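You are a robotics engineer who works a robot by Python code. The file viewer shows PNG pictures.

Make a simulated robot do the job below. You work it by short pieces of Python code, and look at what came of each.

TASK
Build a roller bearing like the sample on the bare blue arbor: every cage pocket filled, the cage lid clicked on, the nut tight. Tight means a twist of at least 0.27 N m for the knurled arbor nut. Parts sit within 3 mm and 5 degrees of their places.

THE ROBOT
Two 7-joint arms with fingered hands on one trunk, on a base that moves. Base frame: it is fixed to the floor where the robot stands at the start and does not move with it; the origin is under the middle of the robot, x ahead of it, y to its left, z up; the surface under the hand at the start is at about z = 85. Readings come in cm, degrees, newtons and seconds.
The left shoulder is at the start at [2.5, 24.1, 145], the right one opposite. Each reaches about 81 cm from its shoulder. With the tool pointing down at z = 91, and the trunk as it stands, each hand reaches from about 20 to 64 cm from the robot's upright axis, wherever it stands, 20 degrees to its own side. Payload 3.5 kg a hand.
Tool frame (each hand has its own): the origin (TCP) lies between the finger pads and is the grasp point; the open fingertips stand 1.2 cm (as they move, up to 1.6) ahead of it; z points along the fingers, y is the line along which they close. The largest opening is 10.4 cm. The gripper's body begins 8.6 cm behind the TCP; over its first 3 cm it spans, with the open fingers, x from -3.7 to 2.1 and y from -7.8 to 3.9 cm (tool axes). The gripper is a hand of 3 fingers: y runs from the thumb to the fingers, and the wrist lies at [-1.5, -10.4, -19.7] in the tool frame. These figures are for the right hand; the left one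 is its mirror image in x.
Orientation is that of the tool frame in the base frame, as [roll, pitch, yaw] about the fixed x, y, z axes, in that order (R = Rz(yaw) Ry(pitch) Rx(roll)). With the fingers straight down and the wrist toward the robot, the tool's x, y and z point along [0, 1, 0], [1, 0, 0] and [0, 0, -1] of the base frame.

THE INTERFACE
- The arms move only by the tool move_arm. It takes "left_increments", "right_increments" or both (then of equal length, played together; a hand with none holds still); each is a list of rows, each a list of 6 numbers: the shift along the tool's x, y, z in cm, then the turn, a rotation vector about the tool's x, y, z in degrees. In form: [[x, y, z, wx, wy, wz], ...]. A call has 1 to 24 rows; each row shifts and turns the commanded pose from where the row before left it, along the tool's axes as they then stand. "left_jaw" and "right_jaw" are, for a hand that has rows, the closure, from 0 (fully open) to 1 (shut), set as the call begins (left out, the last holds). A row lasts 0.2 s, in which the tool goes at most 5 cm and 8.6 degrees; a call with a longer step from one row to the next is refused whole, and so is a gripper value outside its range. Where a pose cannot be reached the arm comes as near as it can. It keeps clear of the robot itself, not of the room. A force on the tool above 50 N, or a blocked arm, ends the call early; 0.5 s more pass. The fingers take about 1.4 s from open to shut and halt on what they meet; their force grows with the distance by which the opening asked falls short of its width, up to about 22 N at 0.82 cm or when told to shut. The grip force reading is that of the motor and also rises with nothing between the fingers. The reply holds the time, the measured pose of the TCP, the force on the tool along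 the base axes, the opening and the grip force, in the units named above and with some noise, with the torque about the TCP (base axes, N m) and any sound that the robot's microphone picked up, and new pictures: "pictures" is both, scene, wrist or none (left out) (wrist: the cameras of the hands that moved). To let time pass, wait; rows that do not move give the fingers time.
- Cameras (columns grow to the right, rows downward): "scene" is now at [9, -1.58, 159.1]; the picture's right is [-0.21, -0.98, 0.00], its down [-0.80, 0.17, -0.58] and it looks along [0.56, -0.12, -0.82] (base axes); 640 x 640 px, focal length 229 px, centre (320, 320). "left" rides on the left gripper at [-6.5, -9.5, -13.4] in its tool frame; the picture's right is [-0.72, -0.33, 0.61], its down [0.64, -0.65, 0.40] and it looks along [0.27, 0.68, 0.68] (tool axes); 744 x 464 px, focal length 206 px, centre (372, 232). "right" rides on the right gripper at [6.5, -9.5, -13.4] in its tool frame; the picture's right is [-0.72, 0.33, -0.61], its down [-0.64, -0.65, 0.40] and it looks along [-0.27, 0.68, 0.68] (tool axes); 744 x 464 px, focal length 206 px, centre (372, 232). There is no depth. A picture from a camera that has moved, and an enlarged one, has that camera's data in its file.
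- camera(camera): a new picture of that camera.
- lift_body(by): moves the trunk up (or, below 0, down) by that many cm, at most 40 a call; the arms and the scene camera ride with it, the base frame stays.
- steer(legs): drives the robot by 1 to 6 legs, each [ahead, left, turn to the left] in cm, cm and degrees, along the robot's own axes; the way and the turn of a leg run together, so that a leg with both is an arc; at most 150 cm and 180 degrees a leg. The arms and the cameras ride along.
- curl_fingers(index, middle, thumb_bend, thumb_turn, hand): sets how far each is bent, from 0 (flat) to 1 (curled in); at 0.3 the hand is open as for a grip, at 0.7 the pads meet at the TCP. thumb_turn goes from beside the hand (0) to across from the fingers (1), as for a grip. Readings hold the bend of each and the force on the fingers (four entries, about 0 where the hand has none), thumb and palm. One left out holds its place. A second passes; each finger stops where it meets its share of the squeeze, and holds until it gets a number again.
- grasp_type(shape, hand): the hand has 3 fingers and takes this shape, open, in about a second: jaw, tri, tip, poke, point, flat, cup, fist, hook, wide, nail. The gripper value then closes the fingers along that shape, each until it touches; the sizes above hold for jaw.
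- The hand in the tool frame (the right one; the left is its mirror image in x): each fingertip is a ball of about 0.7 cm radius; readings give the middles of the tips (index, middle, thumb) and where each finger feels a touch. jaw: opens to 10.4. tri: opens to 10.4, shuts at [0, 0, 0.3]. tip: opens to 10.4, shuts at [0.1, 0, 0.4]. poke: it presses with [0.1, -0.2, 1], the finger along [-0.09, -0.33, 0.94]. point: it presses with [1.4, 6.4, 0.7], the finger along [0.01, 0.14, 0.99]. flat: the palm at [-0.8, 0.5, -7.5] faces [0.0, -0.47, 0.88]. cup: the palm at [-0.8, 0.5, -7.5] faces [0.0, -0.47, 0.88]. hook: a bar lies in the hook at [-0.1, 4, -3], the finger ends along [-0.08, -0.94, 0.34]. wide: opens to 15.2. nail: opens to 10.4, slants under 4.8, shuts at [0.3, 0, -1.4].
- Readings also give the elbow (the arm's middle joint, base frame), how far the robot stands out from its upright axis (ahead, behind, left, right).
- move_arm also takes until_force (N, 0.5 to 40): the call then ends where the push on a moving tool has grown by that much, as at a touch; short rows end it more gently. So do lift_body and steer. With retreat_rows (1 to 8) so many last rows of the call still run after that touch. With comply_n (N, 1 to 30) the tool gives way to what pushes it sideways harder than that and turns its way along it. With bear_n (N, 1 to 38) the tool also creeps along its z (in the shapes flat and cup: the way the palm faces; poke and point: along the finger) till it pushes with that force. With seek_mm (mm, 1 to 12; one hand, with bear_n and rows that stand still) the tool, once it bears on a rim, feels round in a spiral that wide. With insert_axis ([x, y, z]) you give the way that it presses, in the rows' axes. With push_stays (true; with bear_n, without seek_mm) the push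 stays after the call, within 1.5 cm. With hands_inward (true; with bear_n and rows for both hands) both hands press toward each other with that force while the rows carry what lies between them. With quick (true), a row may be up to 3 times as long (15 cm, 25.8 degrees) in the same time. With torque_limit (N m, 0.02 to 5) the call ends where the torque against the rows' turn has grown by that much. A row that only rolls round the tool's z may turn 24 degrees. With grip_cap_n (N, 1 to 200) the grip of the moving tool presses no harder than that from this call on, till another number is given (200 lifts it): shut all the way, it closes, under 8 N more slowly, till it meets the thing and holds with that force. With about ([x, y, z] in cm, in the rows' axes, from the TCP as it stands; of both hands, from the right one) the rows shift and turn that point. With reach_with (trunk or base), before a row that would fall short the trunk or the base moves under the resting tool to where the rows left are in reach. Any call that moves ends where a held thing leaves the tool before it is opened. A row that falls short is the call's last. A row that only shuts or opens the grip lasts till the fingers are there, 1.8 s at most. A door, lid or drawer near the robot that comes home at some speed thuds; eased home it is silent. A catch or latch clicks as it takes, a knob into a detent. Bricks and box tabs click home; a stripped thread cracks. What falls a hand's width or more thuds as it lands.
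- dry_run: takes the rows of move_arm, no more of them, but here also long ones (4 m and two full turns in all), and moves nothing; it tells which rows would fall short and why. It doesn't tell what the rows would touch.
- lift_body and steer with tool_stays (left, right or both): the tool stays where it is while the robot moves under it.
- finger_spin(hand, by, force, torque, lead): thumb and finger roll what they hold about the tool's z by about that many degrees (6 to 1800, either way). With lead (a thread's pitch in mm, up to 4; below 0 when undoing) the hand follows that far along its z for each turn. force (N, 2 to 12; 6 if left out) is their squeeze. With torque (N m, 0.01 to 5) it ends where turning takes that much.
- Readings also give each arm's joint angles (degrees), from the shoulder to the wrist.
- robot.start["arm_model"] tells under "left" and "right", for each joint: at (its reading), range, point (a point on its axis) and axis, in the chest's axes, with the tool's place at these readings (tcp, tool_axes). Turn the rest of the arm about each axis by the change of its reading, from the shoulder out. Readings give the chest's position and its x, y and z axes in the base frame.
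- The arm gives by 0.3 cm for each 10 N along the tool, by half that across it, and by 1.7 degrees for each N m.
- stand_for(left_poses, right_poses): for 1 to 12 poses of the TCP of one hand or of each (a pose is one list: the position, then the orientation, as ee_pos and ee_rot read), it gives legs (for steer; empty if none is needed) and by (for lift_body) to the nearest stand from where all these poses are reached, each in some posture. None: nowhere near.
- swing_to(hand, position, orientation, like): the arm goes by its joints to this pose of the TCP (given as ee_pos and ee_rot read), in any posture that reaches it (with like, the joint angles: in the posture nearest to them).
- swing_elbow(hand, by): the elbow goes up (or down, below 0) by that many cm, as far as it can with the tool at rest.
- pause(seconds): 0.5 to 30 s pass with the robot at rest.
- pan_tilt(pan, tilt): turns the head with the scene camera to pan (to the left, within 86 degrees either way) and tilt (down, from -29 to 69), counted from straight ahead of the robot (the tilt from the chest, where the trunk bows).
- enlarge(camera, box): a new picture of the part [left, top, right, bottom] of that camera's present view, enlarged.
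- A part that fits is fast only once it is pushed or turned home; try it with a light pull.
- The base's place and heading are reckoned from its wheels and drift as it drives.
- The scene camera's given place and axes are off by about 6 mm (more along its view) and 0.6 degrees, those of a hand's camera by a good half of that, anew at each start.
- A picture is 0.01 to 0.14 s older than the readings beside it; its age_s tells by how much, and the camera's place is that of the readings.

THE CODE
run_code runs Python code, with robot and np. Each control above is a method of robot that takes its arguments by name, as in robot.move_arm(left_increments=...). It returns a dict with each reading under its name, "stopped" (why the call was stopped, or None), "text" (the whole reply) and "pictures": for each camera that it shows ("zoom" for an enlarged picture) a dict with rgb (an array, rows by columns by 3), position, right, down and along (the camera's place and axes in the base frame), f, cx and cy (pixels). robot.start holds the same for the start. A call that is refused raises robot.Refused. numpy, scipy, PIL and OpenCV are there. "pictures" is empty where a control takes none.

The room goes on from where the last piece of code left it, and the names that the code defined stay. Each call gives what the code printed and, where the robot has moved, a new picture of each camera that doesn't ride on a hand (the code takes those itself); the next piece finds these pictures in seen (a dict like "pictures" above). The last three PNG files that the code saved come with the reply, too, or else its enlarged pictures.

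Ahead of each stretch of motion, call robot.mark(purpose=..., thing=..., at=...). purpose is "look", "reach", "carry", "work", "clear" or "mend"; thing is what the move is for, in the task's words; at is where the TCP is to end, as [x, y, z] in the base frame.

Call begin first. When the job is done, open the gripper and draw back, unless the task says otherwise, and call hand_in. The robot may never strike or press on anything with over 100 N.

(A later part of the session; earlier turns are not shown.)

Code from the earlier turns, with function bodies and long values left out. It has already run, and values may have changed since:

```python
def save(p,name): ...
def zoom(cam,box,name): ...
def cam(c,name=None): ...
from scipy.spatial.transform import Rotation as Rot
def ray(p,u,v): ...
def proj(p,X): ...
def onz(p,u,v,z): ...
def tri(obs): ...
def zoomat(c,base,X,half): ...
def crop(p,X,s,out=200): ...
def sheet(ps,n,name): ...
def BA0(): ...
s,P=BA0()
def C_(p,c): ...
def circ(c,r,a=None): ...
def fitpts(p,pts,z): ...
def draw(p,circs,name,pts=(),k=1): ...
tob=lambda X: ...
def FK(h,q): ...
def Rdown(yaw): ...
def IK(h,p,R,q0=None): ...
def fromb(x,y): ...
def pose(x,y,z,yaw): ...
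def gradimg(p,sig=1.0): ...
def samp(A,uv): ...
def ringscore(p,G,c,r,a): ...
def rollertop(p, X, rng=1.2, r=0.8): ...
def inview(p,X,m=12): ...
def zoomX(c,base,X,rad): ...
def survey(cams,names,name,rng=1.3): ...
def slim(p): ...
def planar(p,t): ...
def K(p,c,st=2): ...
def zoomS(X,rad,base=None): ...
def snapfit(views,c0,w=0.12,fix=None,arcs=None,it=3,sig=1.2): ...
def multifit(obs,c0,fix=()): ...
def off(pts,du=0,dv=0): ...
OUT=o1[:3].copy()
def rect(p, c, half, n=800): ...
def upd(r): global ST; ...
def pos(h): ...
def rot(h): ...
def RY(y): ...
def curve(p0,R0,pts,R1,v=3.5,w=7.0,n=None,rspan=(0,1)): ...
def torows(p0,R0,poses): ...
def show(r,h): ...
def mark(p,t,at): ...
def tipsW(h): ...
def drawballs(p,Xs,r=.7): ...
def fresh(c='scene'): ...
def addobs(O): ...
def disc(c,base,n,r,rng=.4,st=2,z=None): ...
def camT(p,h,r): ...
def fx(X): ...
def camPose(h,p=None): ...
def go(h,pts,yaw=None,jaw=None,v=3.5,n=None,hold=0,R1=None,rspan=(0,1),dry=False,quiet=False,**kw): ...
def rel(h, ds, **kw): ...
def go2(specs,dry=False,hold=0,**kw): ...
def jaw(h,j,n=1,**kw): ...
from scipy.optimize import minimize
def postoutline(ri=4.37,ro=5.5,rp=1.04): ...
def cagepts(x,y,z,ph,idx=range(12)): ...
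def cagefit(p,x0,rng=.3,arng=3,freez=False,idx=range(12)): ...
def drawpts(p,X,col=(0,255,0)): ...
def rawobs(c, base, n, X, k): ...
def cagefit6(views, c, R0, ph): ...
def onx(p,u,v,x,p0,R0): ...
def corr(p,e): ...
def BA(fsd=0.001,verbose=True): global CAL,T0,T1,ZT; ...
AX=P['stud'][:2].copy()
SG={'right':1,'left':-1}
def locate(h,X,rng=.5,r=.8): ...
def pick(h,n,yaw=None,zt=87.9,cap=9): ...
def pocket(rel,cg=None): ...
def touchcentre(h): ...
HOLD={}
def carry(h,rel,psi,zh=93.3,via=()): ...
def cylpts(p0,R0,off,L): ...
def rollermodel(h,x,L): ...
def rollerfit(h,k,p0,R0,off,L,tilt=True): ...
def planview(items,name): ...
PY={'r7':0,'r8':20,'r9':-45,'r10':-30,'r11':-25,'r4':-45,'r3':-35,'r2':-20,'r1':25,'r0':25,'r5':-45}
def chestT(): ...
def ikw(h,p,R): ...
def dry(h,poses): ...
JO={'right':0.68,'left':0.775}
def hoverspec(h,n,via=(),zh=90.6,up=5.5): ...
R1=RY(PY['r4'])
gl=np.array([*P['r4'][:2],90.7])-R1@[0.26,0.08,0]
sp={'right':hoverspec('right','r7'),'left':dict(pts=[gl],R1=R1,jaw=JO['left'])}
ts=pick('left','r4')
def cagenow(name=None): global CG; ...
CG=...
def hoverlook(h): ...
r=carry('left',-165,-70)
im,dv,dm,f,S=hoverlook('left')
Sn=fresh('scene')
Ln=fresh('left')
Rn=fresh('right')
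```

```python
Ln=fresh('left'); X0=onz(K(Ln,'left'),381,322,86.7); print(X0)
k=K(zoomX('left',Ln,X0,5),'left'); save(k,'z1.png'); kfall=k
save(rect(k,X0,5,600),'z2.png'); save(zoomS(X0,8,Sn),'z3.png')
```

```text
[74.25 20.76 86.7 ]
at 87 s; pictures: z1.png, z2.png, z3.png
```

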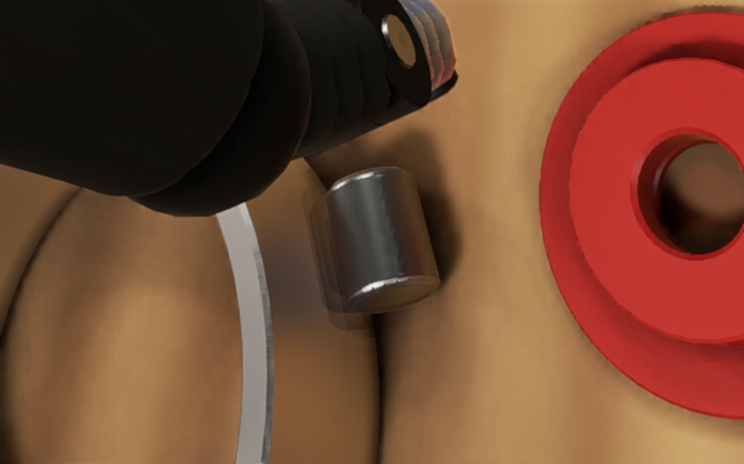

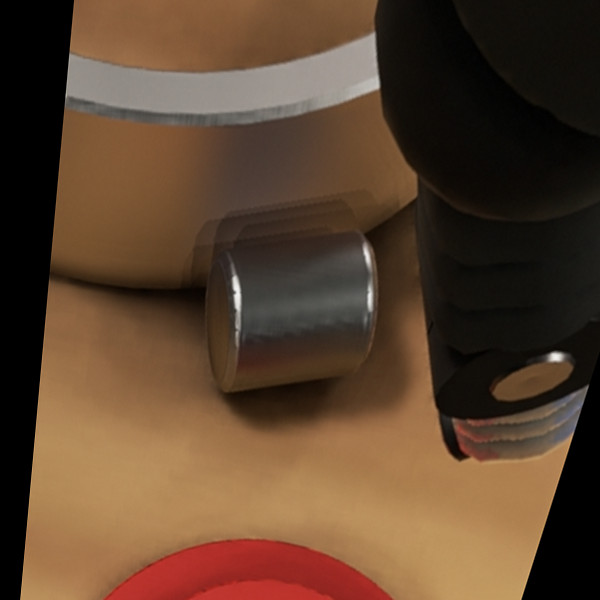

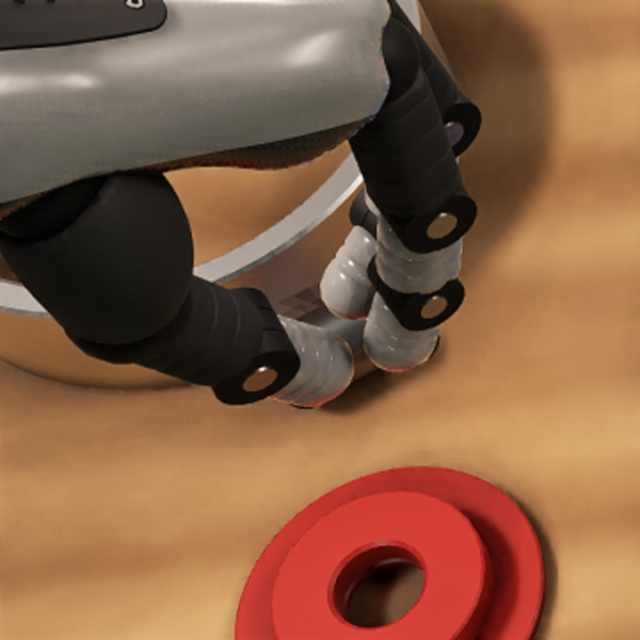

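```python
def lyingmodel(c,hd,cam):
    a=np.array([np.cos(np.radians(hd)),np.sin(np.radians(hd)),0]); return cylmodel(c,a,cam)
def cylmodel(c,a,cam):
    c=np.asarray(c,float); d=cam-c; u=d-(d@a)*a; u/=np.linalg.norm(u); w=np.cross(a,u); X=[];T=[]
    for s in (1,-1):
        for t in np.linspace(-1,1,12): X.append(c+a*t+s*w); T.append(a)
    sg=np.sign(d@a)
    for t in np.linspace(0,2*np.pi,28,endpoint=False): X.append(c+sg*1.2*a+.84*(np.cos(t)*u+np.sin(t)*w)); T.append(-np.sin(t)*u+np.cos(t)*w)
    for t in np.linspace(-1.2,1.2,14): X.append(c-sg*1.1*a+.95*(np.cos(t)*u+np.sin(t)*w)); T.append(-np.sin(t)*u+np.cos(t)*w)
    return np.array(X),np.array(T)
def edgescore(k,G,X,T):
    uv=proj(k,X); t=proj(k,X+1e-3*T)-uv; t/=np.linalg.norm(t,axis=1,keepdims=True)
    g=samp(G[0],uv)*t[:,1:]-samp(G[1],uv)*t[:,:1]; return np.sqrt(np.linalg.norm(g,axis=1)+1e-6).mean()
def lyingfit(k,c0,hd0,rng=.4,arng=12):
    G=gradimg(k,1.5); f=lambda x:edgescore(k,G,*lyingmodel([x[0],x[1],ZT-1.4],x[2]*20,k['position']))
    g=np.arange(-rng,rng+.01,.08); b=max((f([c0[0]+a,c0[1]+b,(hd0+c)/20]),a,b,c) for a in g for b in g for c in np.arange(-arng,arng+1,4))
    x0=np.array([c0[0]+b[1],c0[1]+b[2],(hd0+b[3])/20]); s=minimize(lambda x:-f(x),x0,method='Nelder-Mead',options=dict(initial_simplex=x0+np.r_[np.zeros((1,3)),np.eye(3)*.05]))
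    return np.array([s.x[0],s.x[1],ZT-1.4]),s.x[2]*20,-s.fun
cF,hF,S=lyingfit(kfall,[74.1,20.65],-82); print(cF,hF,S,np.linalg.norm(cF[:2]-fx(OUT)[:2])); save(drawpts(kfall,lyingmodel(cF,hF,kfall['position'])[0]),'z1.png')
mark('mend','fallen roller',cF)
r=upd(robot.grasp_type(shape='tip',hand='left')); show(r,'left'); print(r['left_bend'])
Sn=fresh('scene'); p0,R0=camPose('left'); save(zoomS(p0+[0,0,3],9,Sn),'z2.png'); save(fresh('left'),'l.png')
```

```text
[74.04 20.86 86.69] -78.08423359067488 2.541683261223453 7.945043153791449
t 87.5 stopped None left [68.31, 19.28, 94.78] [-179.9, 0.2, 18.0] F [0.1, 0.6, -0.3] T [-0.04, -0.01, 0.0] w 9.5 0.1 tips [[-0.17, 5.14, 0.54], [0.85, -0.61, -4.23], [-0.15, -5.65, 0.23]] ff [0.0, 0.0, 0.0, 0.1, 0.0, 0.0] q [36.2, 41.0, -37.9, 121.8, 57.6, -76.1, -3.0]
[0.34, 0.91, 0.34, 0.98]
at 88 s; pictures: scene, z1.png, z2.png, l.png
```

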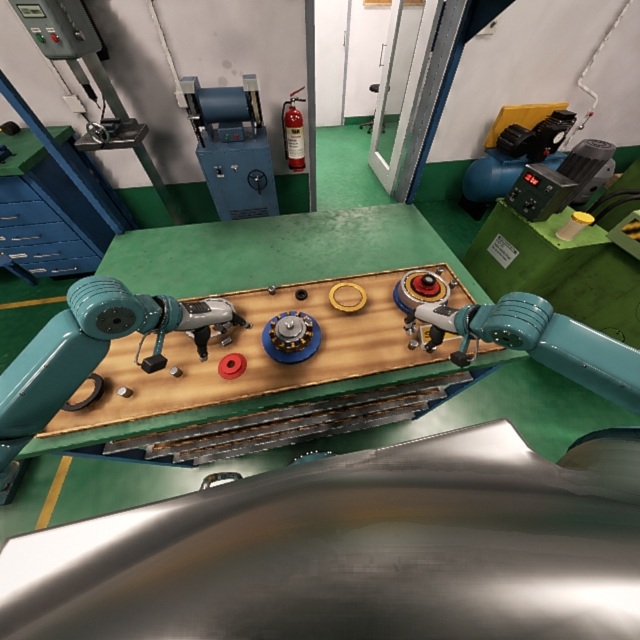

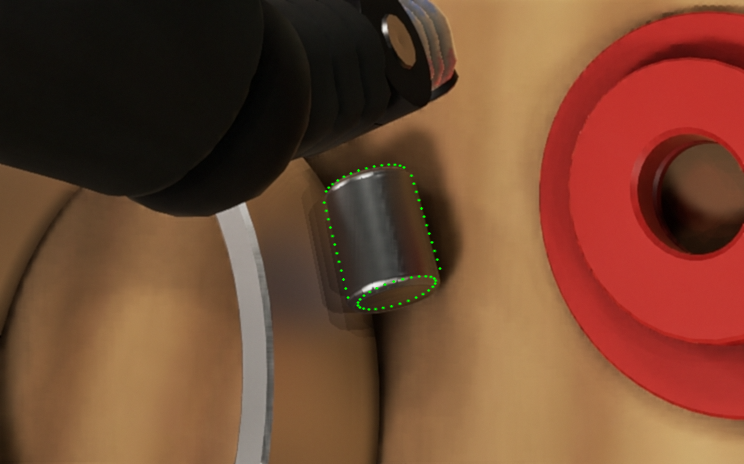

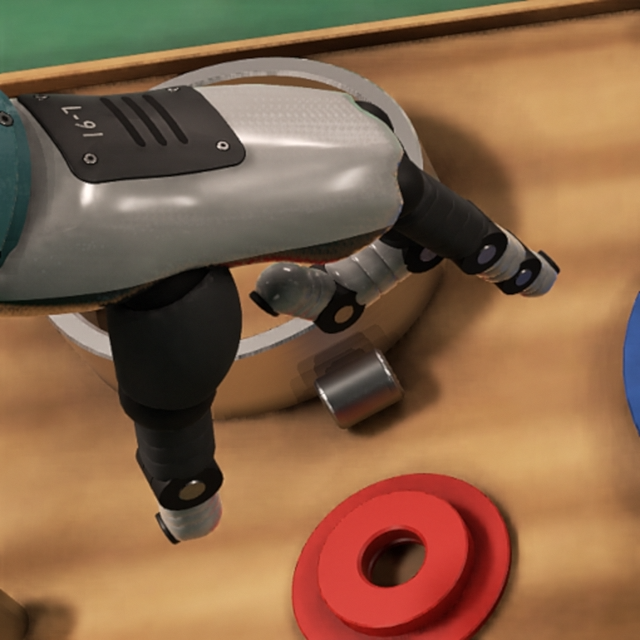

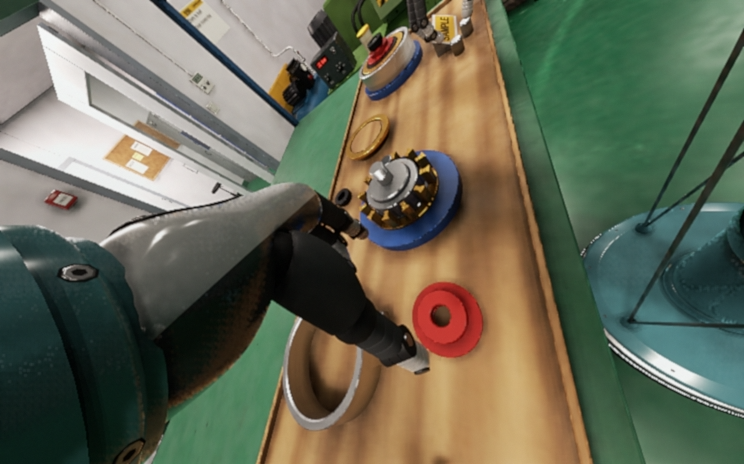

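```python
def RL(psi,al): return RY(psi)@Rot.from_euler('y',al,degrees=True).as_matrix()
R1=RL(hF,25); PP=np.array([-0.15,-0.05,0.38]); g=cF+[0,0,.1]-R1@PP; hv=g-R1@[0,0,3.2]
go('left',[hv+[-1,0,2],hv],R1=R1,dry=True)
mark('mend','fallen roller',g)
r=go('left',[hv+[-1,0,2],hv],R1=R1,jaw=0.6,n=8,hold=1)
Ln=fresh('left'); p0,R0=camPose('left',Ln); k=K(zoomX('left',Ln,cF,4),'left'); c2,h2,S=lyingfit(k,cF,hF,.25,8); print(c2,h2,S,R0.T@(c2-p0))
save(drawpts(k,lyingmodel(c2,h2,k['position'])[0]),'z1.png')
```

```text
5 every row is in reach
left fingertips at the last pose, as now bent (base frame): [[73.8, 14.9, 89.8], [71.4, 20.4, 94.7], [71.4, 26.1, 89.9]]
t 92.4 stopped None left [72.59, 20.29, 90.0] [179.8, -24.7, 11.7] F [0.2, 0.0, -0.1] T [0.01, 0.02, -0.01] w 4.16 0.2 tips [[0.02, 2.78, 0.35], [0.9, -0.4, -4.7], [-0.02, -2.88, 0.27]] ff [0.1, 0.0, 0.0, 0.1, 0.0, 0.0] q [30.0, 42.5, -45.1, 121.8, 31.9, -62.7, -13.8]
   > left joints allow a turn about the tool's z of: [230.0, -90.0]
   cam-pose [72.49 20.29 90.03] err [-0.21 -0.23 -0.06] rot err [-0.32  0.16 -0.17]
[73.92 20.76 86.69] -76.25818727698187 2.6773717629191114 [-0.05 -0.19  3.66]
at 92 s; pictures: scene, z1.png
```

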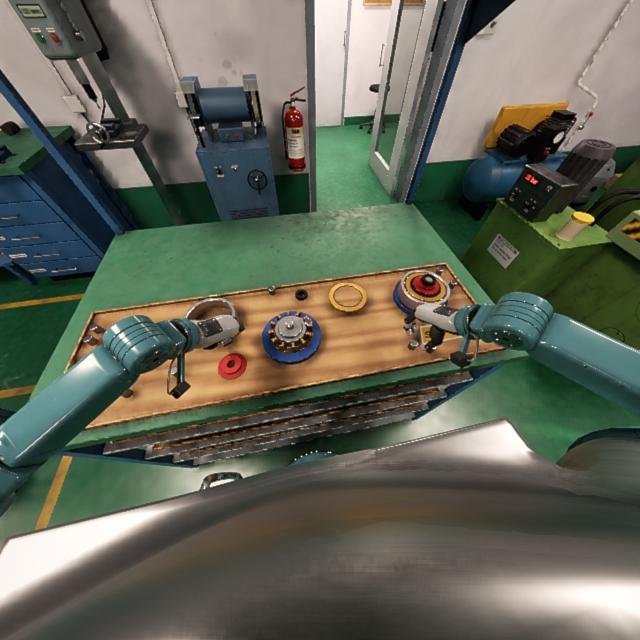

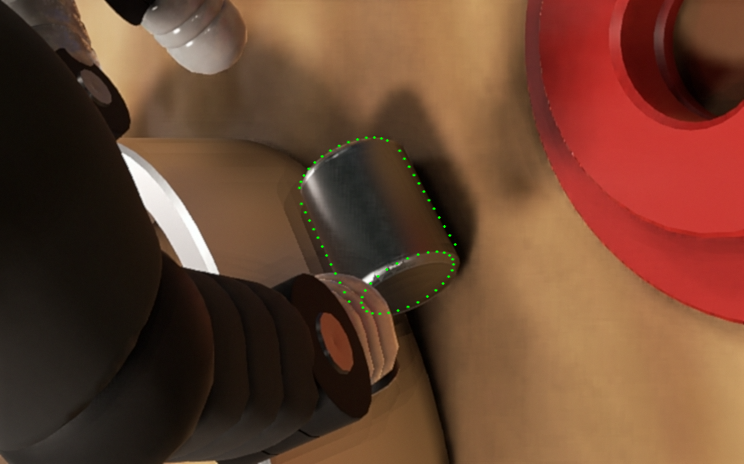

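```python
R1=RL(-77,25); PP=np.array([0,-0.05,0.32]); g=c2+[0,0,.08]-R1@PP
r=go('left',[g],R1=R1,v=1.2,until_force=6)
r=jaw('left',1.0,n=3,grip_cap_n=5)
Ln=fresh('left'); p0,R0=camPose('left',Ln); k=K(zoomX('left',Ln,cF,4),'left'); save(k,'z1.png')
DEST=np.array([83,40.,ZT-1.4]); R2=RL(-92,0); g2=DEST+[0,0,.1]-R2@PP
print(dry('left',[(p0+[-1.5,0,7],R1),(g2+[0,0,6],R2),(g2,R2),(g2+[0,0,6],R2),(g2+[0,0,5],RL(-2,40)),(g2,RL(-2,40)),(g2+[0,0,9],RL(-2,0)),(pocket(75)+[0,0,5],RL(-30,-50)),(pocket(75)+[0,0,1],RL(-30,-50))]))
```

```text
t 94.1 stopped None left [74.0, 20.74, 87.06] [-179.6, -25.0, 13.1] F [-0.8, -0.6, -0.1] T [-0.01, -0.03, -0.01] w 4.16 0.1 tips [[0.02, 2.78, 0.35], [0.9, -0.4, -4.7], [-0.02, -2.88, 0.27]] ff [0.1, 0.0, 0.0, 0.0, 0.0, 0.1] q [28.5, 41.4, -45.9, 116.1, 29.6, -58.3, -14.9]
   > left joints allow a turn about the tool's z of: [230.0, -90.0]
   cam-pose [73.77 20.86 87.03] err [-0.02  0.17 -0.03] rot err [0.22 0.03 0.35]
t 96.0 stopped None left [74.02, 20.76, 87.06] [-179.6, -25.1, 13.1] F [-0.7, 0.0, -0.6] T [0.02, -0.03, -0.02] w 2.23 5.5 tips [[-0.06, 1.71, 0.38], [0.91, -0.29, -5.18], [0.04, -1.74, 0.35]] ff [4.7, 0.0, 0.0, 0.1, 5.0, 0.1] q [28.5, 41.4, -45.9, 116.1, 29.6, -58.3, -14.9]
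   > left_touch: [[0.01, 1.34, 0.38], -, [-0.12, -1.25, 0.35]]
   > left joints allow a turn about the tool's z of: [230.0, -90.0]
every row is in reach
left fingertips at the last pose, as now bent (base frame): [[71.6, 8.0, 91.4], [72.3, 13.3, 94.2], [68.7, 9.8, 91.4]]
at 96 s; pictures: scene, z1.png
```

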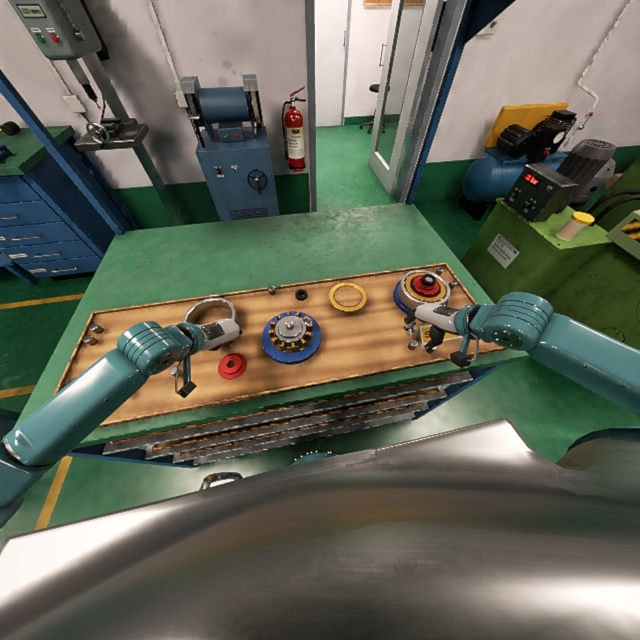

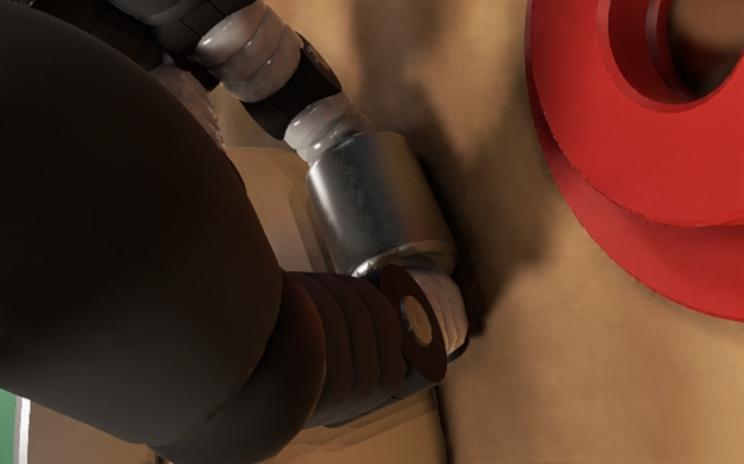

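```python
mark('mend','fallen roller',g2)
r=go('left',[p0+[-2.2,0,5],g2+[-3,-5,6.5],g2+[0,0,4],g2+[0,0,.7]],R1=R2,v=3,rspan=(.15,.95))
if r['stopped'] is None:
    r=rel('left',[[0,0,-.25]]*4,until_force=2)
    Ln=fresh('left'); p0,R0=camPose('left',Ln); k=K(zoomX('left',Ln,DEST,4),'left'); save(k,'z1.png')
```

```text
t 99.0 stopped None left [83.06, 39.96, 87.91] [-179.9, -0.2, -2.1] F [0.4, 0.5, -1.2] T [0.02, -0.01, 0.0] w 2.08 4.6 tips [[-0.03, 1.75, 0.42], [0.88, -0.2, -5.67], [0.1, -1.72, 0.34]] ff [5.1, 0.1, 0.1, 0.0, 5.0, 0.0] q [48.5, 48.2, -37.8, 62.1, 94.5, -79.4, -80.5]
   > left_touch: [[0.01, 1.28, 0.35], -, [-0.01, -1.22, 0.31]]
   > left joints allow a turn about the tool's z of: [40.0, -240.0]
   cam-pose [83.06 40.   87.86] err [0.06 0.05 0.05] rot err [ 0.15 -0.13 -0.09]
t 100.6 stopped stopped in row 4 (left hand): the force on the tool changed by as much as was asked; the commanded pose now lies on the row's line, as far along as the tool got left [83.1, 39.9, 86.96] [-179.8, -0.3, -2.1] F [0.2, -0.4, 1.2] T [0.05, -0.02, -0.02] w 2.02 4.6 tips [[-0.03, 1.75, 0.42], [0.88, -0.2, -5.67], [0.04, -1.77, 0.29]] ff [4.6, 0.0, 0.0, 0.0, 4.7, 0.0] q [48.1, 47.5, -37.9, 60.9, 94.1, -78.7, -81.5]
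   > left_touch: [[-0.05, 1.23, 0.47], -, [0.02, -1.24, 0.28]]
   > left joints allow a turn about the tool's z of: [40.0, -170.0]
   > stopped in row 4 (left hand): the force on the tool changed by as much as was asked; the commanded pose now lies on the row's line, as far along as the tool got
   cam-pose [83.17 39.91 86.92]
at 101 s; pictures: scene, z1.png
```

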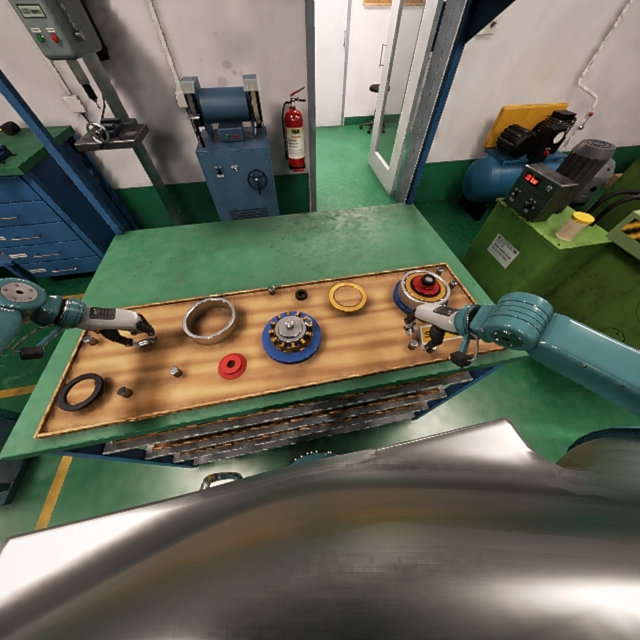

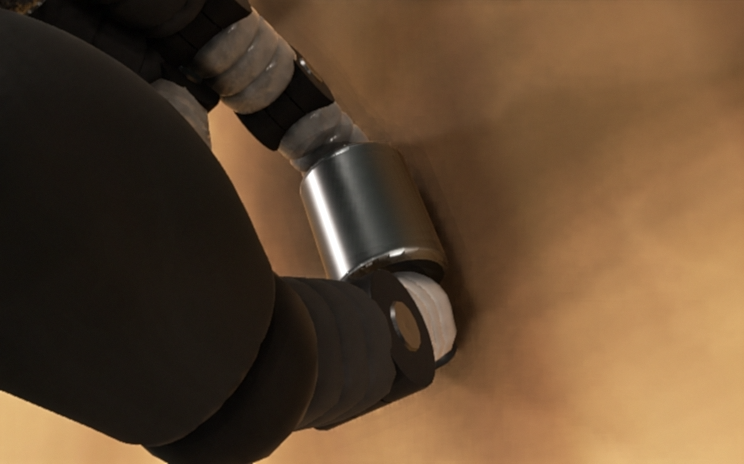

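```python
r=jaw('left',0.6)
Ln=fresh('left'); p0,R0=camPose('left',Ln); k=K(zoomX('left',Ln,DEST,4),'left'); c2,h2,S=lyingfit(k,[83.15,39.9],-92,.4,8); print(c2,h2,S)
save(drawpts(k,lyingmodel(c2,h2,k['position'])[0]),'z1.png')
a=np.array([np.cos(np.radians(h2)),np.sin(np.radians(h2)),0]); R1=RL(h2+90,40); g=c2+0.5*a-R1@PP; hv=g-R1@[0,0,3]
r=go('left',[p0+[0,0,3],hv],R1=R1,rspan=(0.25,1),n=20)
Ln=fresh('left'); Sn=fresh('scene'); p0,R0=camPose('left',Ln); k=K(zoomX('left',Ln,c2,4),'left'); ks=zoomS(c2,5,Sn)
c3,h3,S=lyingfit(k,c2,h2,.4,8); print(c3,h3,S); c4,h4,S=lyingfit(ks,c2,h2,.4,8); print(c4,h4,S)
save(drawpts(k,lyingmodel(c3,h3,k['position'])[0]),'z2.png'); save(drawpts(ks,lyingmodel(c4,h4,ks['position'])[0]),'z3.png')
```

```text
t 102.2 stopped None left [83.1, 39.91, 86.96] [-179.9, -0.3, -2.1] F [0.4, 1.0, 0.6] T [-0.02, -0.03, -0.02] w 4.34 0.0 tips [[0.03, 2.93, 0.42], [0.93, -0.27, -4.79], [-0.01, -2.87, 0.29]] ff [0.3, 0.1, 0.1, 0.0, 0.0, 0.0] q [48.1, 47.5, -37.9, 60.9, 94.2, -78.7, -81.6]
   > left joints allow a turn about the tool's z of: [40.0, -170.0]
[82.98 39.89 86.69] -95.97727685112164 2.665701365251545
t 106.5 stopped None left [82.76, 37.26, 89.38] [-179.4, -40.0, 83.3] F [0.0, 0.5, -0.3] T [0.06, 0.02, 0.01] w 4.22 0.1 tips [[0.0, 2.8, 0.46], [0.97, -0.32, -4.74], [-0.01, -2.87, 0.29]] ff [0.1, 0.1, 0.0, 0.1, 0.0, 0.0] q [38.2, 34.8, -47.8, 100.5, -5.7, -98.4, 32.1]
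   > left joints allow a turn about the tool's z of: [140.0, -110.0]
   cam-pose [82.6  37.29 89.37] err [-0.15  0.02  0.14] rot err [ 0.07  0.24 -0.25]
[83.11 40.27 86.69] -96.03062277837701 3.2104365277167695
[82.67 39.52 86.69] -101.30064983897121 0.5963507806881125
at 106 s; pictures: scene, z1.png, z2.png, z3.png
```

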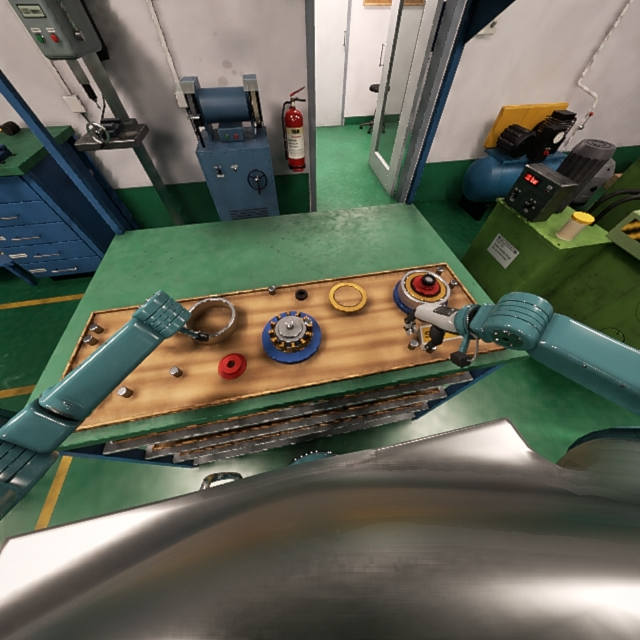

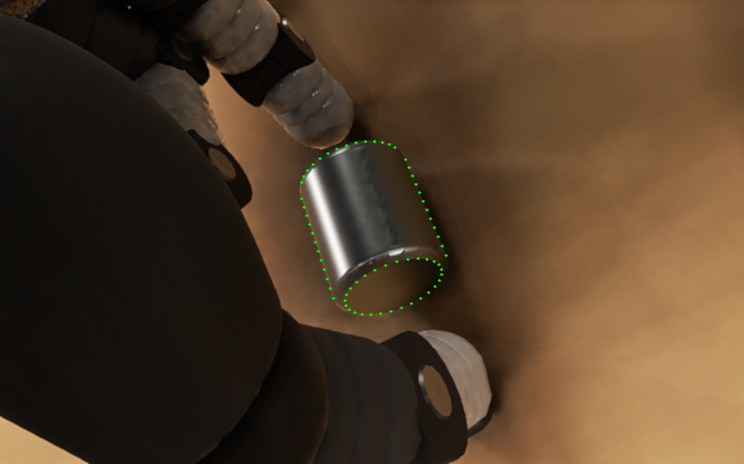

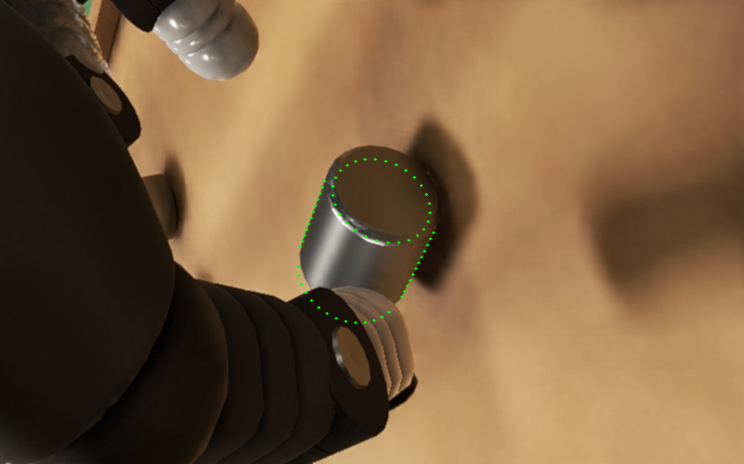

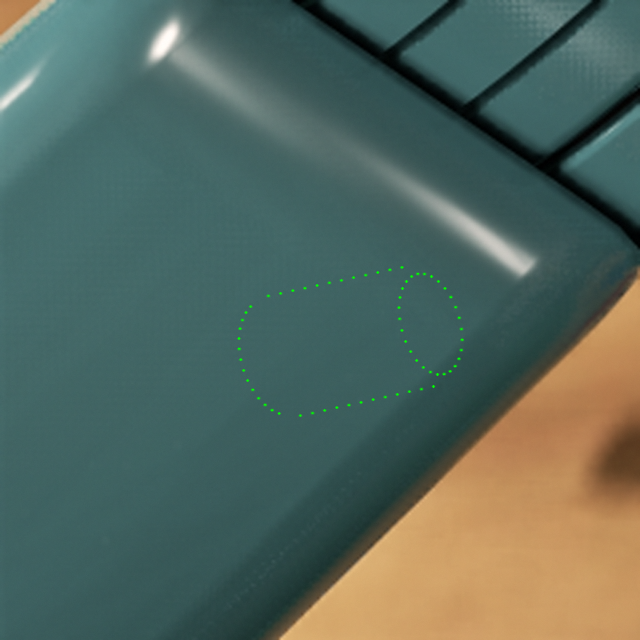

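```python
Ft=onz(k,383,192,ZT-1.4); a=np.array([np.cos(np.radians(-96)),np.sin(np.radians(-96)),0]); print(Ft,c3+1.2*a,c2+1.2*a)
cen=c3+a*((Ft-c3)@a-1.2); R1=RL(-6,40); g=cen+0.42*a-R1@PP; print(cen,g)
r=go('left',[g],R1=R1,v=1.0,until_force=5)
r=jaw('left',1.0,n=3,grip_cap_n=5)
Ln=fresh('left'); p0,R0=camPose('left',Ln); k=K(zoomX('left',Ln,c2,4),'left')
c3,h3,S=lyingfit(k,cen,-96,.25,8); print(c3,h3,S,R0.T@(c3-p0)); save(drawpts(k,lyingmodel(c3,h3,k['position'])[0]),'z2.png')
```

```text
[83.01 38.91 86.69] [82.99 39.08 86.69] [82.85 38.7  86.69]
[83.1  40.11 86.69] [83.08 39.48 86.94]
t 108.2 stopped None left [83.23, 39.34, 86.92] [-179.8, -39.8, 83.9] F [0.4, -0.3, 0.8] T [-0.01, 0.0, 0.02] w 4.19 0.0 tips [[0.0, 2.8, 0.46], [0.97, -0.32, -4.74], [-0.01, -2.87, 0.29]] ff [0.3, 0.0, 0.1, 0.1, 0.6, 0.0] q [36.6, 37.1, -48.4, 97.3, -5.3, -93.0, 34.8]
   > left_touch: [[-0.32, 3.01, 1.16], -, [-0.34, -3.3, 1.23]]
   > left joints allow a turn about the tool's z of: [130.0, -100.0]
   cam-pose [83.21 39.36 86.82] err [ 0.13 -0.13 -0.11] rot err [-0.05  0.06  0.17]
t 109.3 stopped None left [83.23, 39.3, 86.93] [-179.8, -39.8, 83.8] F [0.3, -0.3, 2.4] T [0.02, -0.07, -0.03] w 1.55 0.1 tips [[0.02, 1.72, 0.51], [0.97, -0.32, -4.74], [0.04, -1.71, 0.27]] ff [2.5, 0.1, 0.0, 0.0, 0.7, 0.2] q [36.6, 37.1, -48.4, 97.3, -5.4, -93.0, 34.8]
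   > left_touch: [[-0.24, 1.65, 1.27], -, [0.05, -1.17, 0.47]]
   > left joints allow a turn about the tool's z of: [130.0, -100.0]
[83.15 39.96 86.69] -91.98713833414189 2.5811215983705016 [ 0.4  -0.13  0.51]
at 109 s; pictures: scene, z2.png
```

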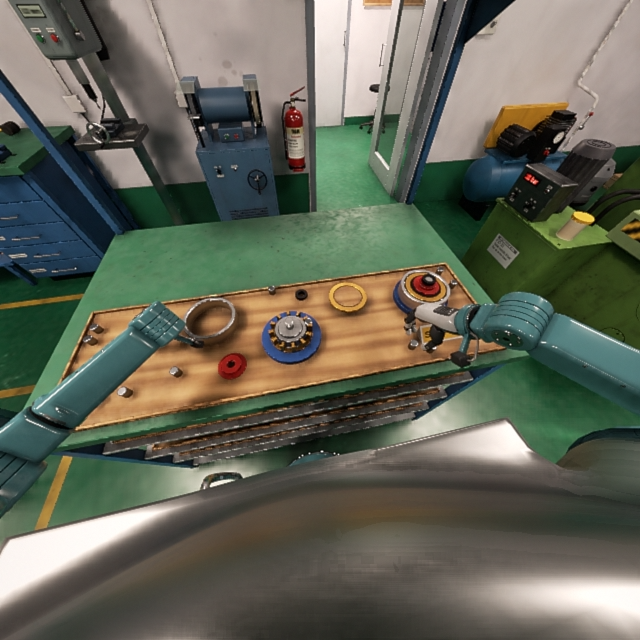

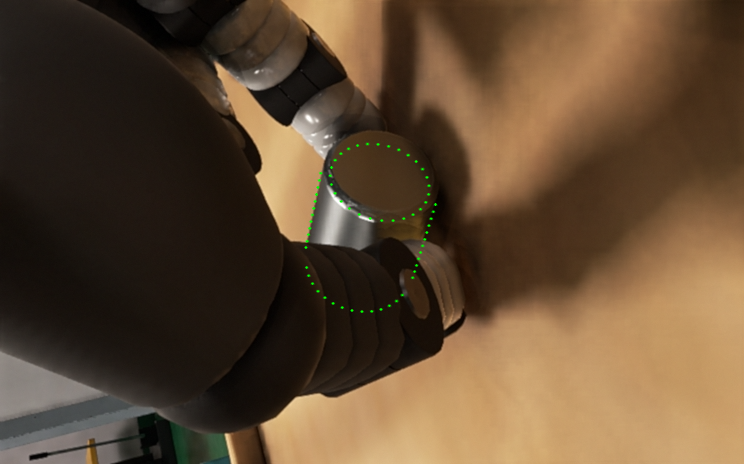

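```python
r=rel('left',[[0,.05,.2],[0,0,0],[0,0,0],[0,0,0],[0,0,0]],left_jaw=1.0,grip_cap_n=5)
Ln=fresh('left'); p0,R0=camPose('left',Ln); k=K(zoomX('left',Ln,c2,3),'left'); save(k,'z2.png')
```

```text
t 110.5 stopped None left [83.25, 39.37, 86.97] [-179.7, -39.8, 83.7] F [0.6, 0.1, -0.5] T [0.0, -0.02, -0.01] w 1.55 3.0 tips [[-0.08, 1.48, 0.34], [0.93, -0.31, -5.22], [0.01, -1.62, 0.36]] ff [3.4, 0.1, 0.1, 0.1, 3.6, 0.0] q [36.5, 37.4, -48.3, 97.6, -5.2, -93.0, 34.7]
   > left_touch: [[-0.1, 1.02, 0.36], -, [-0.03, -1.06, 0.28]]
   > left joints allow a turn about the tool's z of: [130.0, -100.0]
   cam-pose [83.19 39.63 86.93]
at 110 s; pictures: scene, z2.png
```

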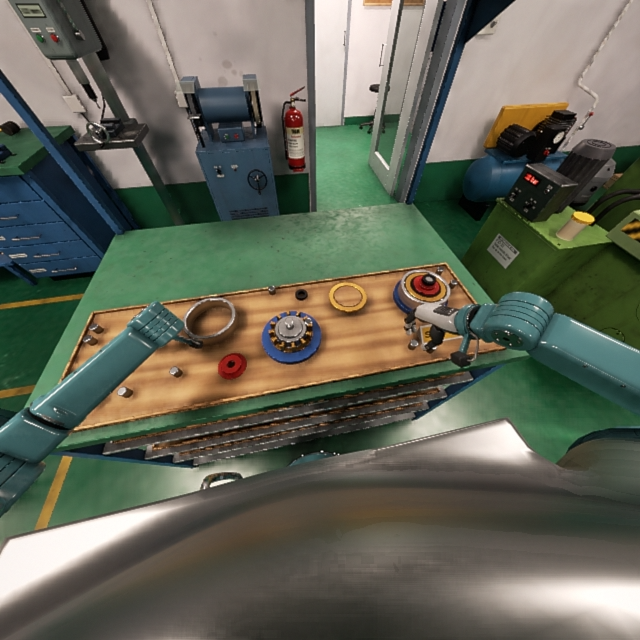

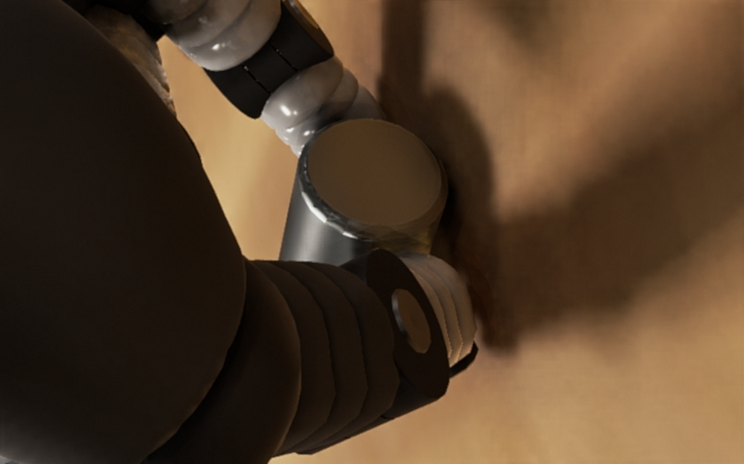

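```python
Ft=onz(k,374,173,ZT-1.4); print(Ft,R0.T@(Ft-p0))
def facefit(k,Ft,hd):
    G=gradimg(k,1.5)
    def m(x):
        a=np.array([np.cos(np.radians(x[2]*20)),np.sin(np.radians(x[2]*20)),0]); c=np.array([x[0],x[1],ZT-1.4])-1.2*a
        X,T=cylmodel(c,a,k['position']); keep=np.r_[np.arange(4,12),np.arange(16,24),np.arange(24,52)]; return X[keep],T[keep],c,a
    x0=np.array([Ft[0],Ft[1],hd/20]); s=minimize(lambda x:-edgescore(k,G,*m(x)[:2]),x0,method='Nelder-Mead',options=dict(initial_simplex=x0+np.r_[np.zeros((1,3)),np.diag([.03,.03,.1])]))
    return m(s.x),s.x[2]*20,-s.fun
(X,T,cc,aa),hd,S=facefit(k,Ft,-95); print(cc,hd,S); save(drawpts(k,X),'z1.png')
cT=R0.T@(cc-p0); aT=R0.T@aa; print('centre',cT,'axis',aT,'pinch below top',(cT+1.2*aT-np.array([-.06,0,.32]))@aT)
```

```text
[83.22 39.04 86.69] [-0.61  0.09 -0.2 ]
[83.3  40.26 86.69] -93.70596560014167 2.449131024434528
centre [0.33 0.04 0.59] axis [-0.77  0.04 -0.64] pinch below top 0.7291362356070995
at 110 s; pictures: z1.png
```

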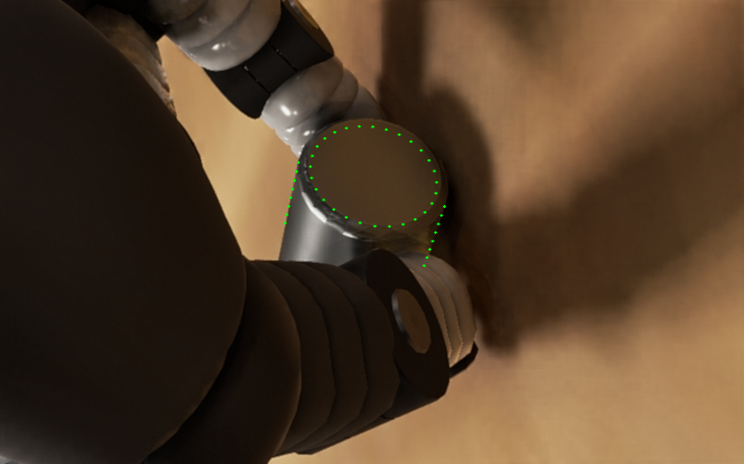

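```python
R1=RL(-30,-50); nz=R1@aT; R1=Rot.from_rotvec(np.cross(nz,[0,0,1])).as_matrix()@R1
pk=pocket(75); botT=cT-1.2*aT; g=pk+[0,0,.7]-R1@botT
go('left',[p0+[0,0,9],[76,22,96],g+[0,0,3.5],g],R1=R1,rspan=(.1,.92),dry=True)
mark('carry','roller',g-[0,0,1.4])
r=go('left',[p0+[0,0,9],[76,22,96],g+[0,0,3.5],g],R1=R1,rspan=(.1,.92),hold=1)
Ln=fresh('left'); Sn=fresh('scene'); p0,R0=camPose('left',Ln); k=K(zoomX('left',Ln,pk+[0,0,1],4),'left'); ks=zoomS(pk+[0,-1,1],5,Sn)
cw=p0+R0@cT; aw=R0@aT
save(drawpts(drawpts(k,cylmodel(cw,aw,k['position'])[0],(255,0,255)),cagepts(*CG)[0]),'z1.png'); save(drawpts(drawpts(ks,cylmodel(cw,aw,ks['position'])[0],(255,0,255)),cagepts(*CG)[0]),'z2.png')
```

```text
21 every row is in reach
left fingertips at the last pose, as now bent (base frame): [[71.4, 8.3, 93.2], [72.3, 13.6, 96.0], [68.8, 10.0, 93.1]]
t 114.9 stopped None left [70.32, 9.46, 93.31] [176.4, 50.0, 57.3] F [-0.5, -0.4, -0.4] T [0.0, 0.0, 0.02] w 1.46 3.0 tips [[-0.01, 1.53, 0.44], [0.77, -0.3, -5.32], [0.01, -1.62, 0.36]] ff [3.1, 0.0, 0.0, 0.1, 3.0, 0.1] q [17.9, 16.8, -17.8, 105.6, 57.1, -61.6, 22.4]
   > left_touch: [[0.06, 1.02, 0.37], -, [-0.01, -0.99, 0.31]]
   > left joints allow a turn about the tool's z of: [130.0, -160.0]
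   cam-pose [70.34  9.59 93.32] err [0.01 0.04 0.29] rot err [ 0.06 -0.1   0.18]
at 115 s; pictures: scene, z1.png, z2.png
```

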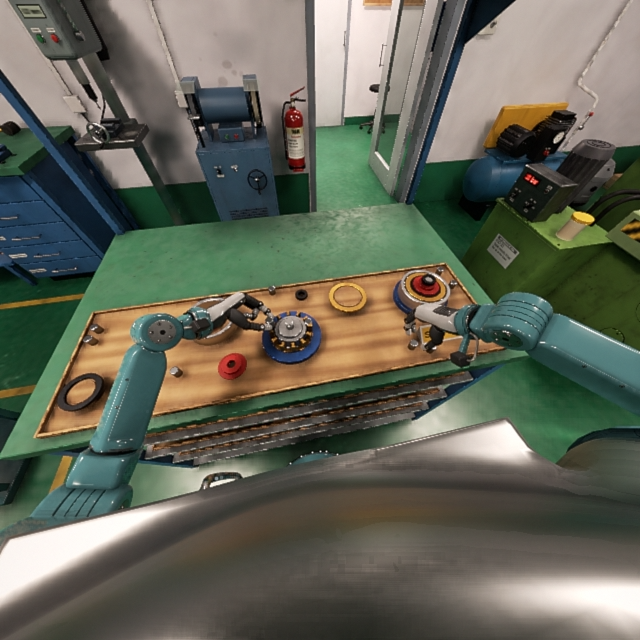

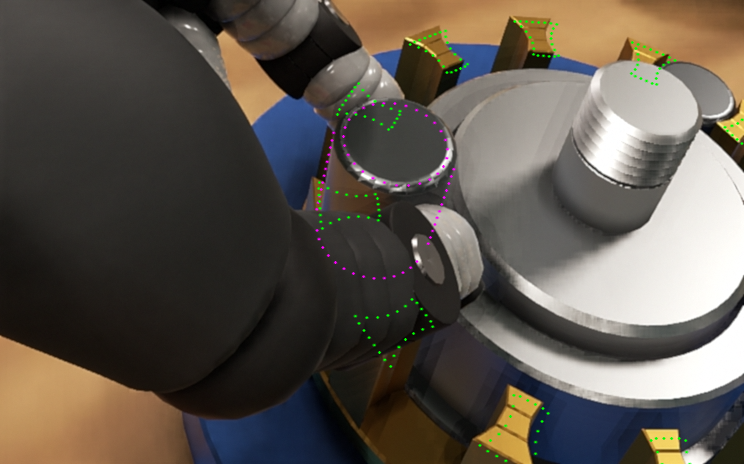

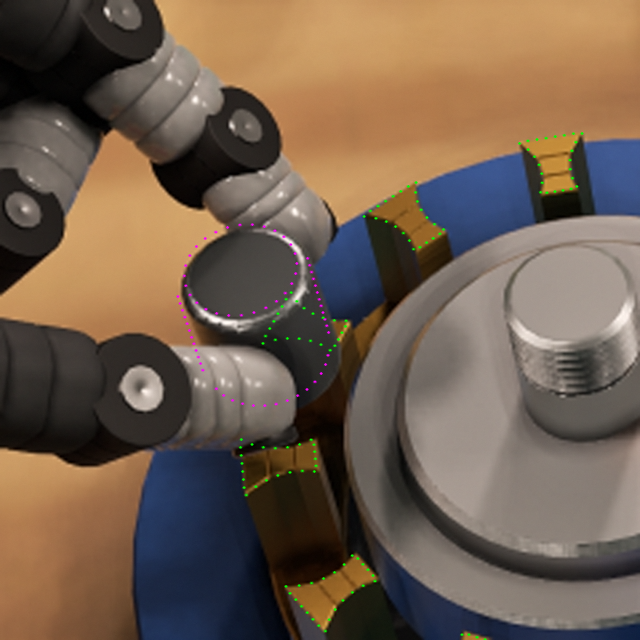

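```python
f=cagefit(k,CG,rng=.3,arng=1.5,idx=[5,6,7,11,0,10]); print(f); k2=dict(k,position=k['position']+(CG[:3]-f[:3]))
Gs=[gradimg(k2,1.5),gradimg(ks,1.5)]
def sc(x):
    a=aw+[x[3],x[4],0]; a/=np.linalg.norm(a); c=cw+x[:3]
    return sum(edgescore(p,G,*cylmodel(c,a,p['position'])) for p,G in zip([k2,ks],Gs))/2
rs=np.random.RandomState(0); best=None
for i in range(15):
    x0=np.array([0,-.15,0,0,0])+rs.randn(5)*[.08,.08,.08,.02,.02]; s=minimize(lambda x:-sc(x),x0,method='Nelder-Mead',options=dict(initial_simplex=x0+np.r_[np.zeros((1,5)),np.eye(5)*.04]))
    if best is None or s.fun<best.fun: best=s
x=best.x; a=aw+[x[3],x[4],0]; a/=np.linalg.norm(a); c=cw+x[:3]; print(x,-best.fun,a,'bottom',c-1.2*a,'pocket',pk)
save(drawpts(drawpts(k2,cylmodel(c,a,k2['position'])[0],(255,0,255)),cagepts(*CG)[0]),'z1.png'); save(drawpts(ks,cylmodel(c,a,ks['position'])[0],(255,0,255)),'z2.png')
```

```text
[67.95  5.05 90.5  14.06  2.05]
[-0.16 -0.09  0.09  0.    0.05] 3.4969875064050164 [-0.    0.05  1.  ] bottom [70.12  9.2  91.58] pocket [70.27  9.31 90.5 ]
at 115 s; pictures: z1.png, z2.png
```

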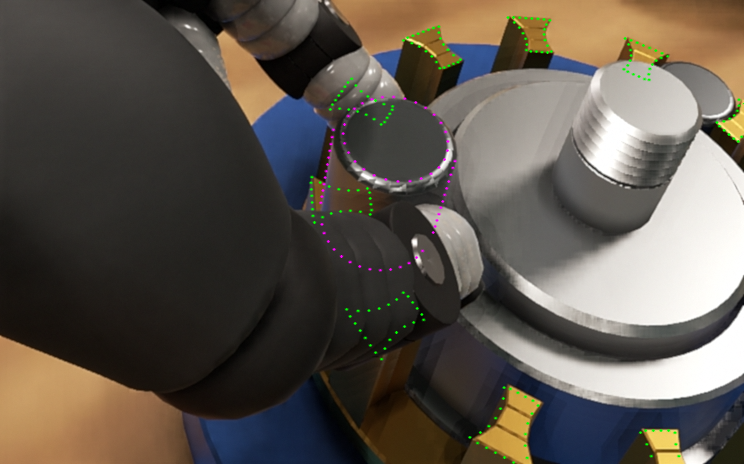

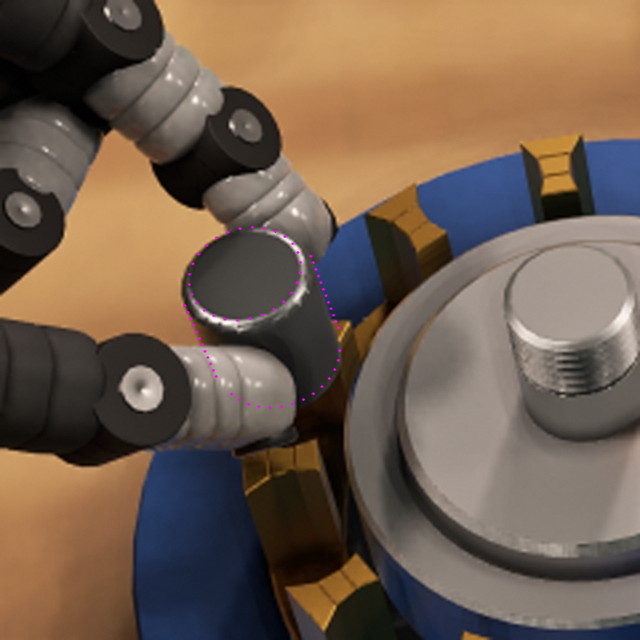

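```python
dR=Rot.from_rotvec(0.8*np.cross(a,[0,0,1])).as_matrix(); bot=c-1.2*a
p1=np.r_[pk[:2],bot[2]-0.6]+dR@(p0-bot); R1=dR@R0
poses=[(p0+(p1-p0)*.5,R1),(p1,R1)]+[(p1-[0,0,d],R1) for d in (.3,.55,.8,.95,1.08)]
r=upd(robot.move_arm(left_increments=torows(p0,R0,poses),until_force=2.5)); show(r,'left'); print(camPose('left')[0])
Sn=fresh('scene'); ks=zoomS(pk+[0,-1,1],5,Sn); save(ks,'z2.png')
```

```text
t 116.7 stopped stopped in row 6 (left hand): the force on the tool changed by as much as was asked; the commanded pose now lies on the row's line, as far along as the tool got left [70.38, 9.33, 92.23] [178.2, 48.1, 58.8] F [-0.2, 0.5, 0.4] T [0.0, -0.01, 0.02] w 1.47 3.1 tips [[-0.01, 1.53, 0.44], [0.77, -0.3, -5.32], [0.01, -1.62, 0.36]] ff [3.2, 0.0, 0.0, 0.0, 3.3, 0.0] q [18.5, 16.6, -18.9, 104.2, 55.3, -61.8, 22.6]
   > left_touch: [[-0.04, 0.81, 0.37], -, [0.01, -0.97, 0.28]]
   > left joints allow a turn about the tool's z of: [120.0, -170.0]
   > stopped in row 6 (left hand): the force on the tool changed by as much as was asked; the commanded pose now lies on the row's line, as far along as the tool got
[70.33  9.39 92.14]
at 117 s; pictures: scene, z2.png
```

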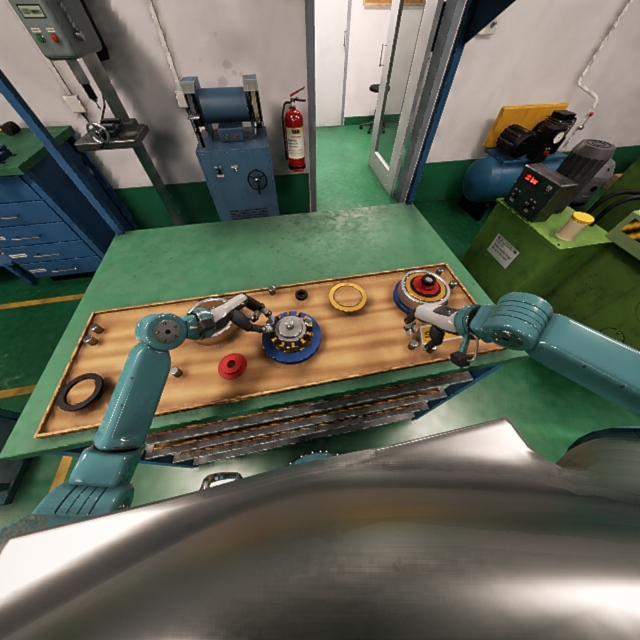

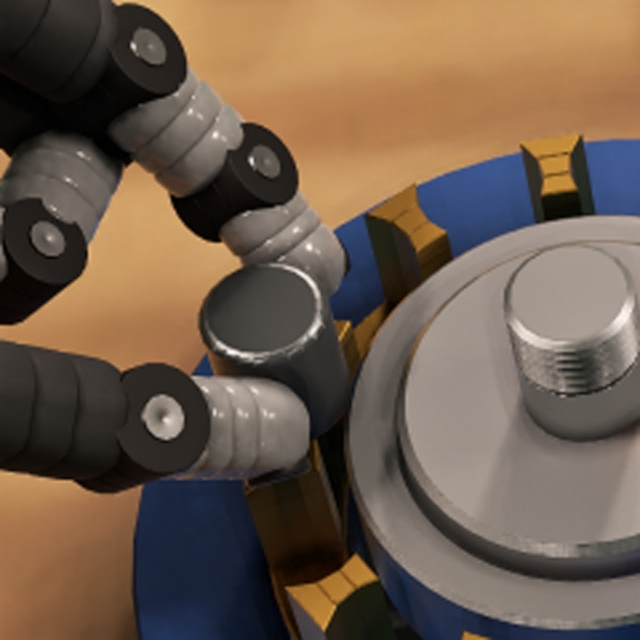

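```python
def freefit(views,cw,aw,n=15,sd=.08):
    Gs=[gradimg(p,1.5) for p in views]
    def sc(x):
        a=aw+[x[3],x[4],0]; a/=np.linalg.norm(a)
        return sum(edgescore(p,G,*cylmodel(cw+x[:3],a,p['position'])) for p,G in zip(views,Gs))/len(views)
    rs=np.random.RandomState(0); best=None
    for i in range(n):
        x0=rs.randn(5)*[sd,sd,sd,.02,.02]; s=minimize(lambda x:-sc(x),x0,method='Nelder-Mead',options=dict(initial_simplex=x0+np.r_[np.zeros((1,5)),np.eye(5)*.04]))
        if best is None or s.fun<best.fun: best=s
    x=best.x; a=aw+[x[3],x[4],0]; a/=np.linalg.norm(a); return cw+x[:3],a,-best.fun
cT2=R0.T@(c-p0); aT2=R0.T@a
Ln=fresh('left'); p0,R0=camPose('left',Ln); k=K(zoomX('left',Ln,pk+[0,0,1],4),'left')
f=cagefit(k,CG,rng=.3,arng=1.5,idx=[5,6,7,11,0,10]); print(f,cagefit(ks,CG,rng=.1,idx=[0,11,3,4,5]))
o,t1=disc('left',Ln,'stud',.87); k2=dict(k,position=k['position']+(CG[:3]-f[:3]))
c,a,S=freefit([k2,ks],p0+R0@cT2,R0@aT2); print(c,a,S,'bottom',c-1.2*a,'pocket',pk)
save(drawpts(drawpts(k2,cylmodel(c,a,k2['position'])[0],(255,0,255)),cagepts(*CG)[0]),'z1.png'); save(drawpts(drawpts(ks,cylmodel(c,a,ks['position'])[0],(255,0,255)),circ(pk,1.04)),'z2.png')
```

```text
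[67.73  4.94 90.5  14.72  2.22] [67.76  5.02 90.5  14.6   3.01]
left stud [-0.05 -0.09  0.  ] 3.53
[70.33  9.19 91.56] [-0.01  0.01  1.  ] 3.1186440800909803 bottom [70.33  9.18 90.36] pocket [70.27  9.31 90.5 ]
at 117 s; pictures: z1.png, z2.png
```

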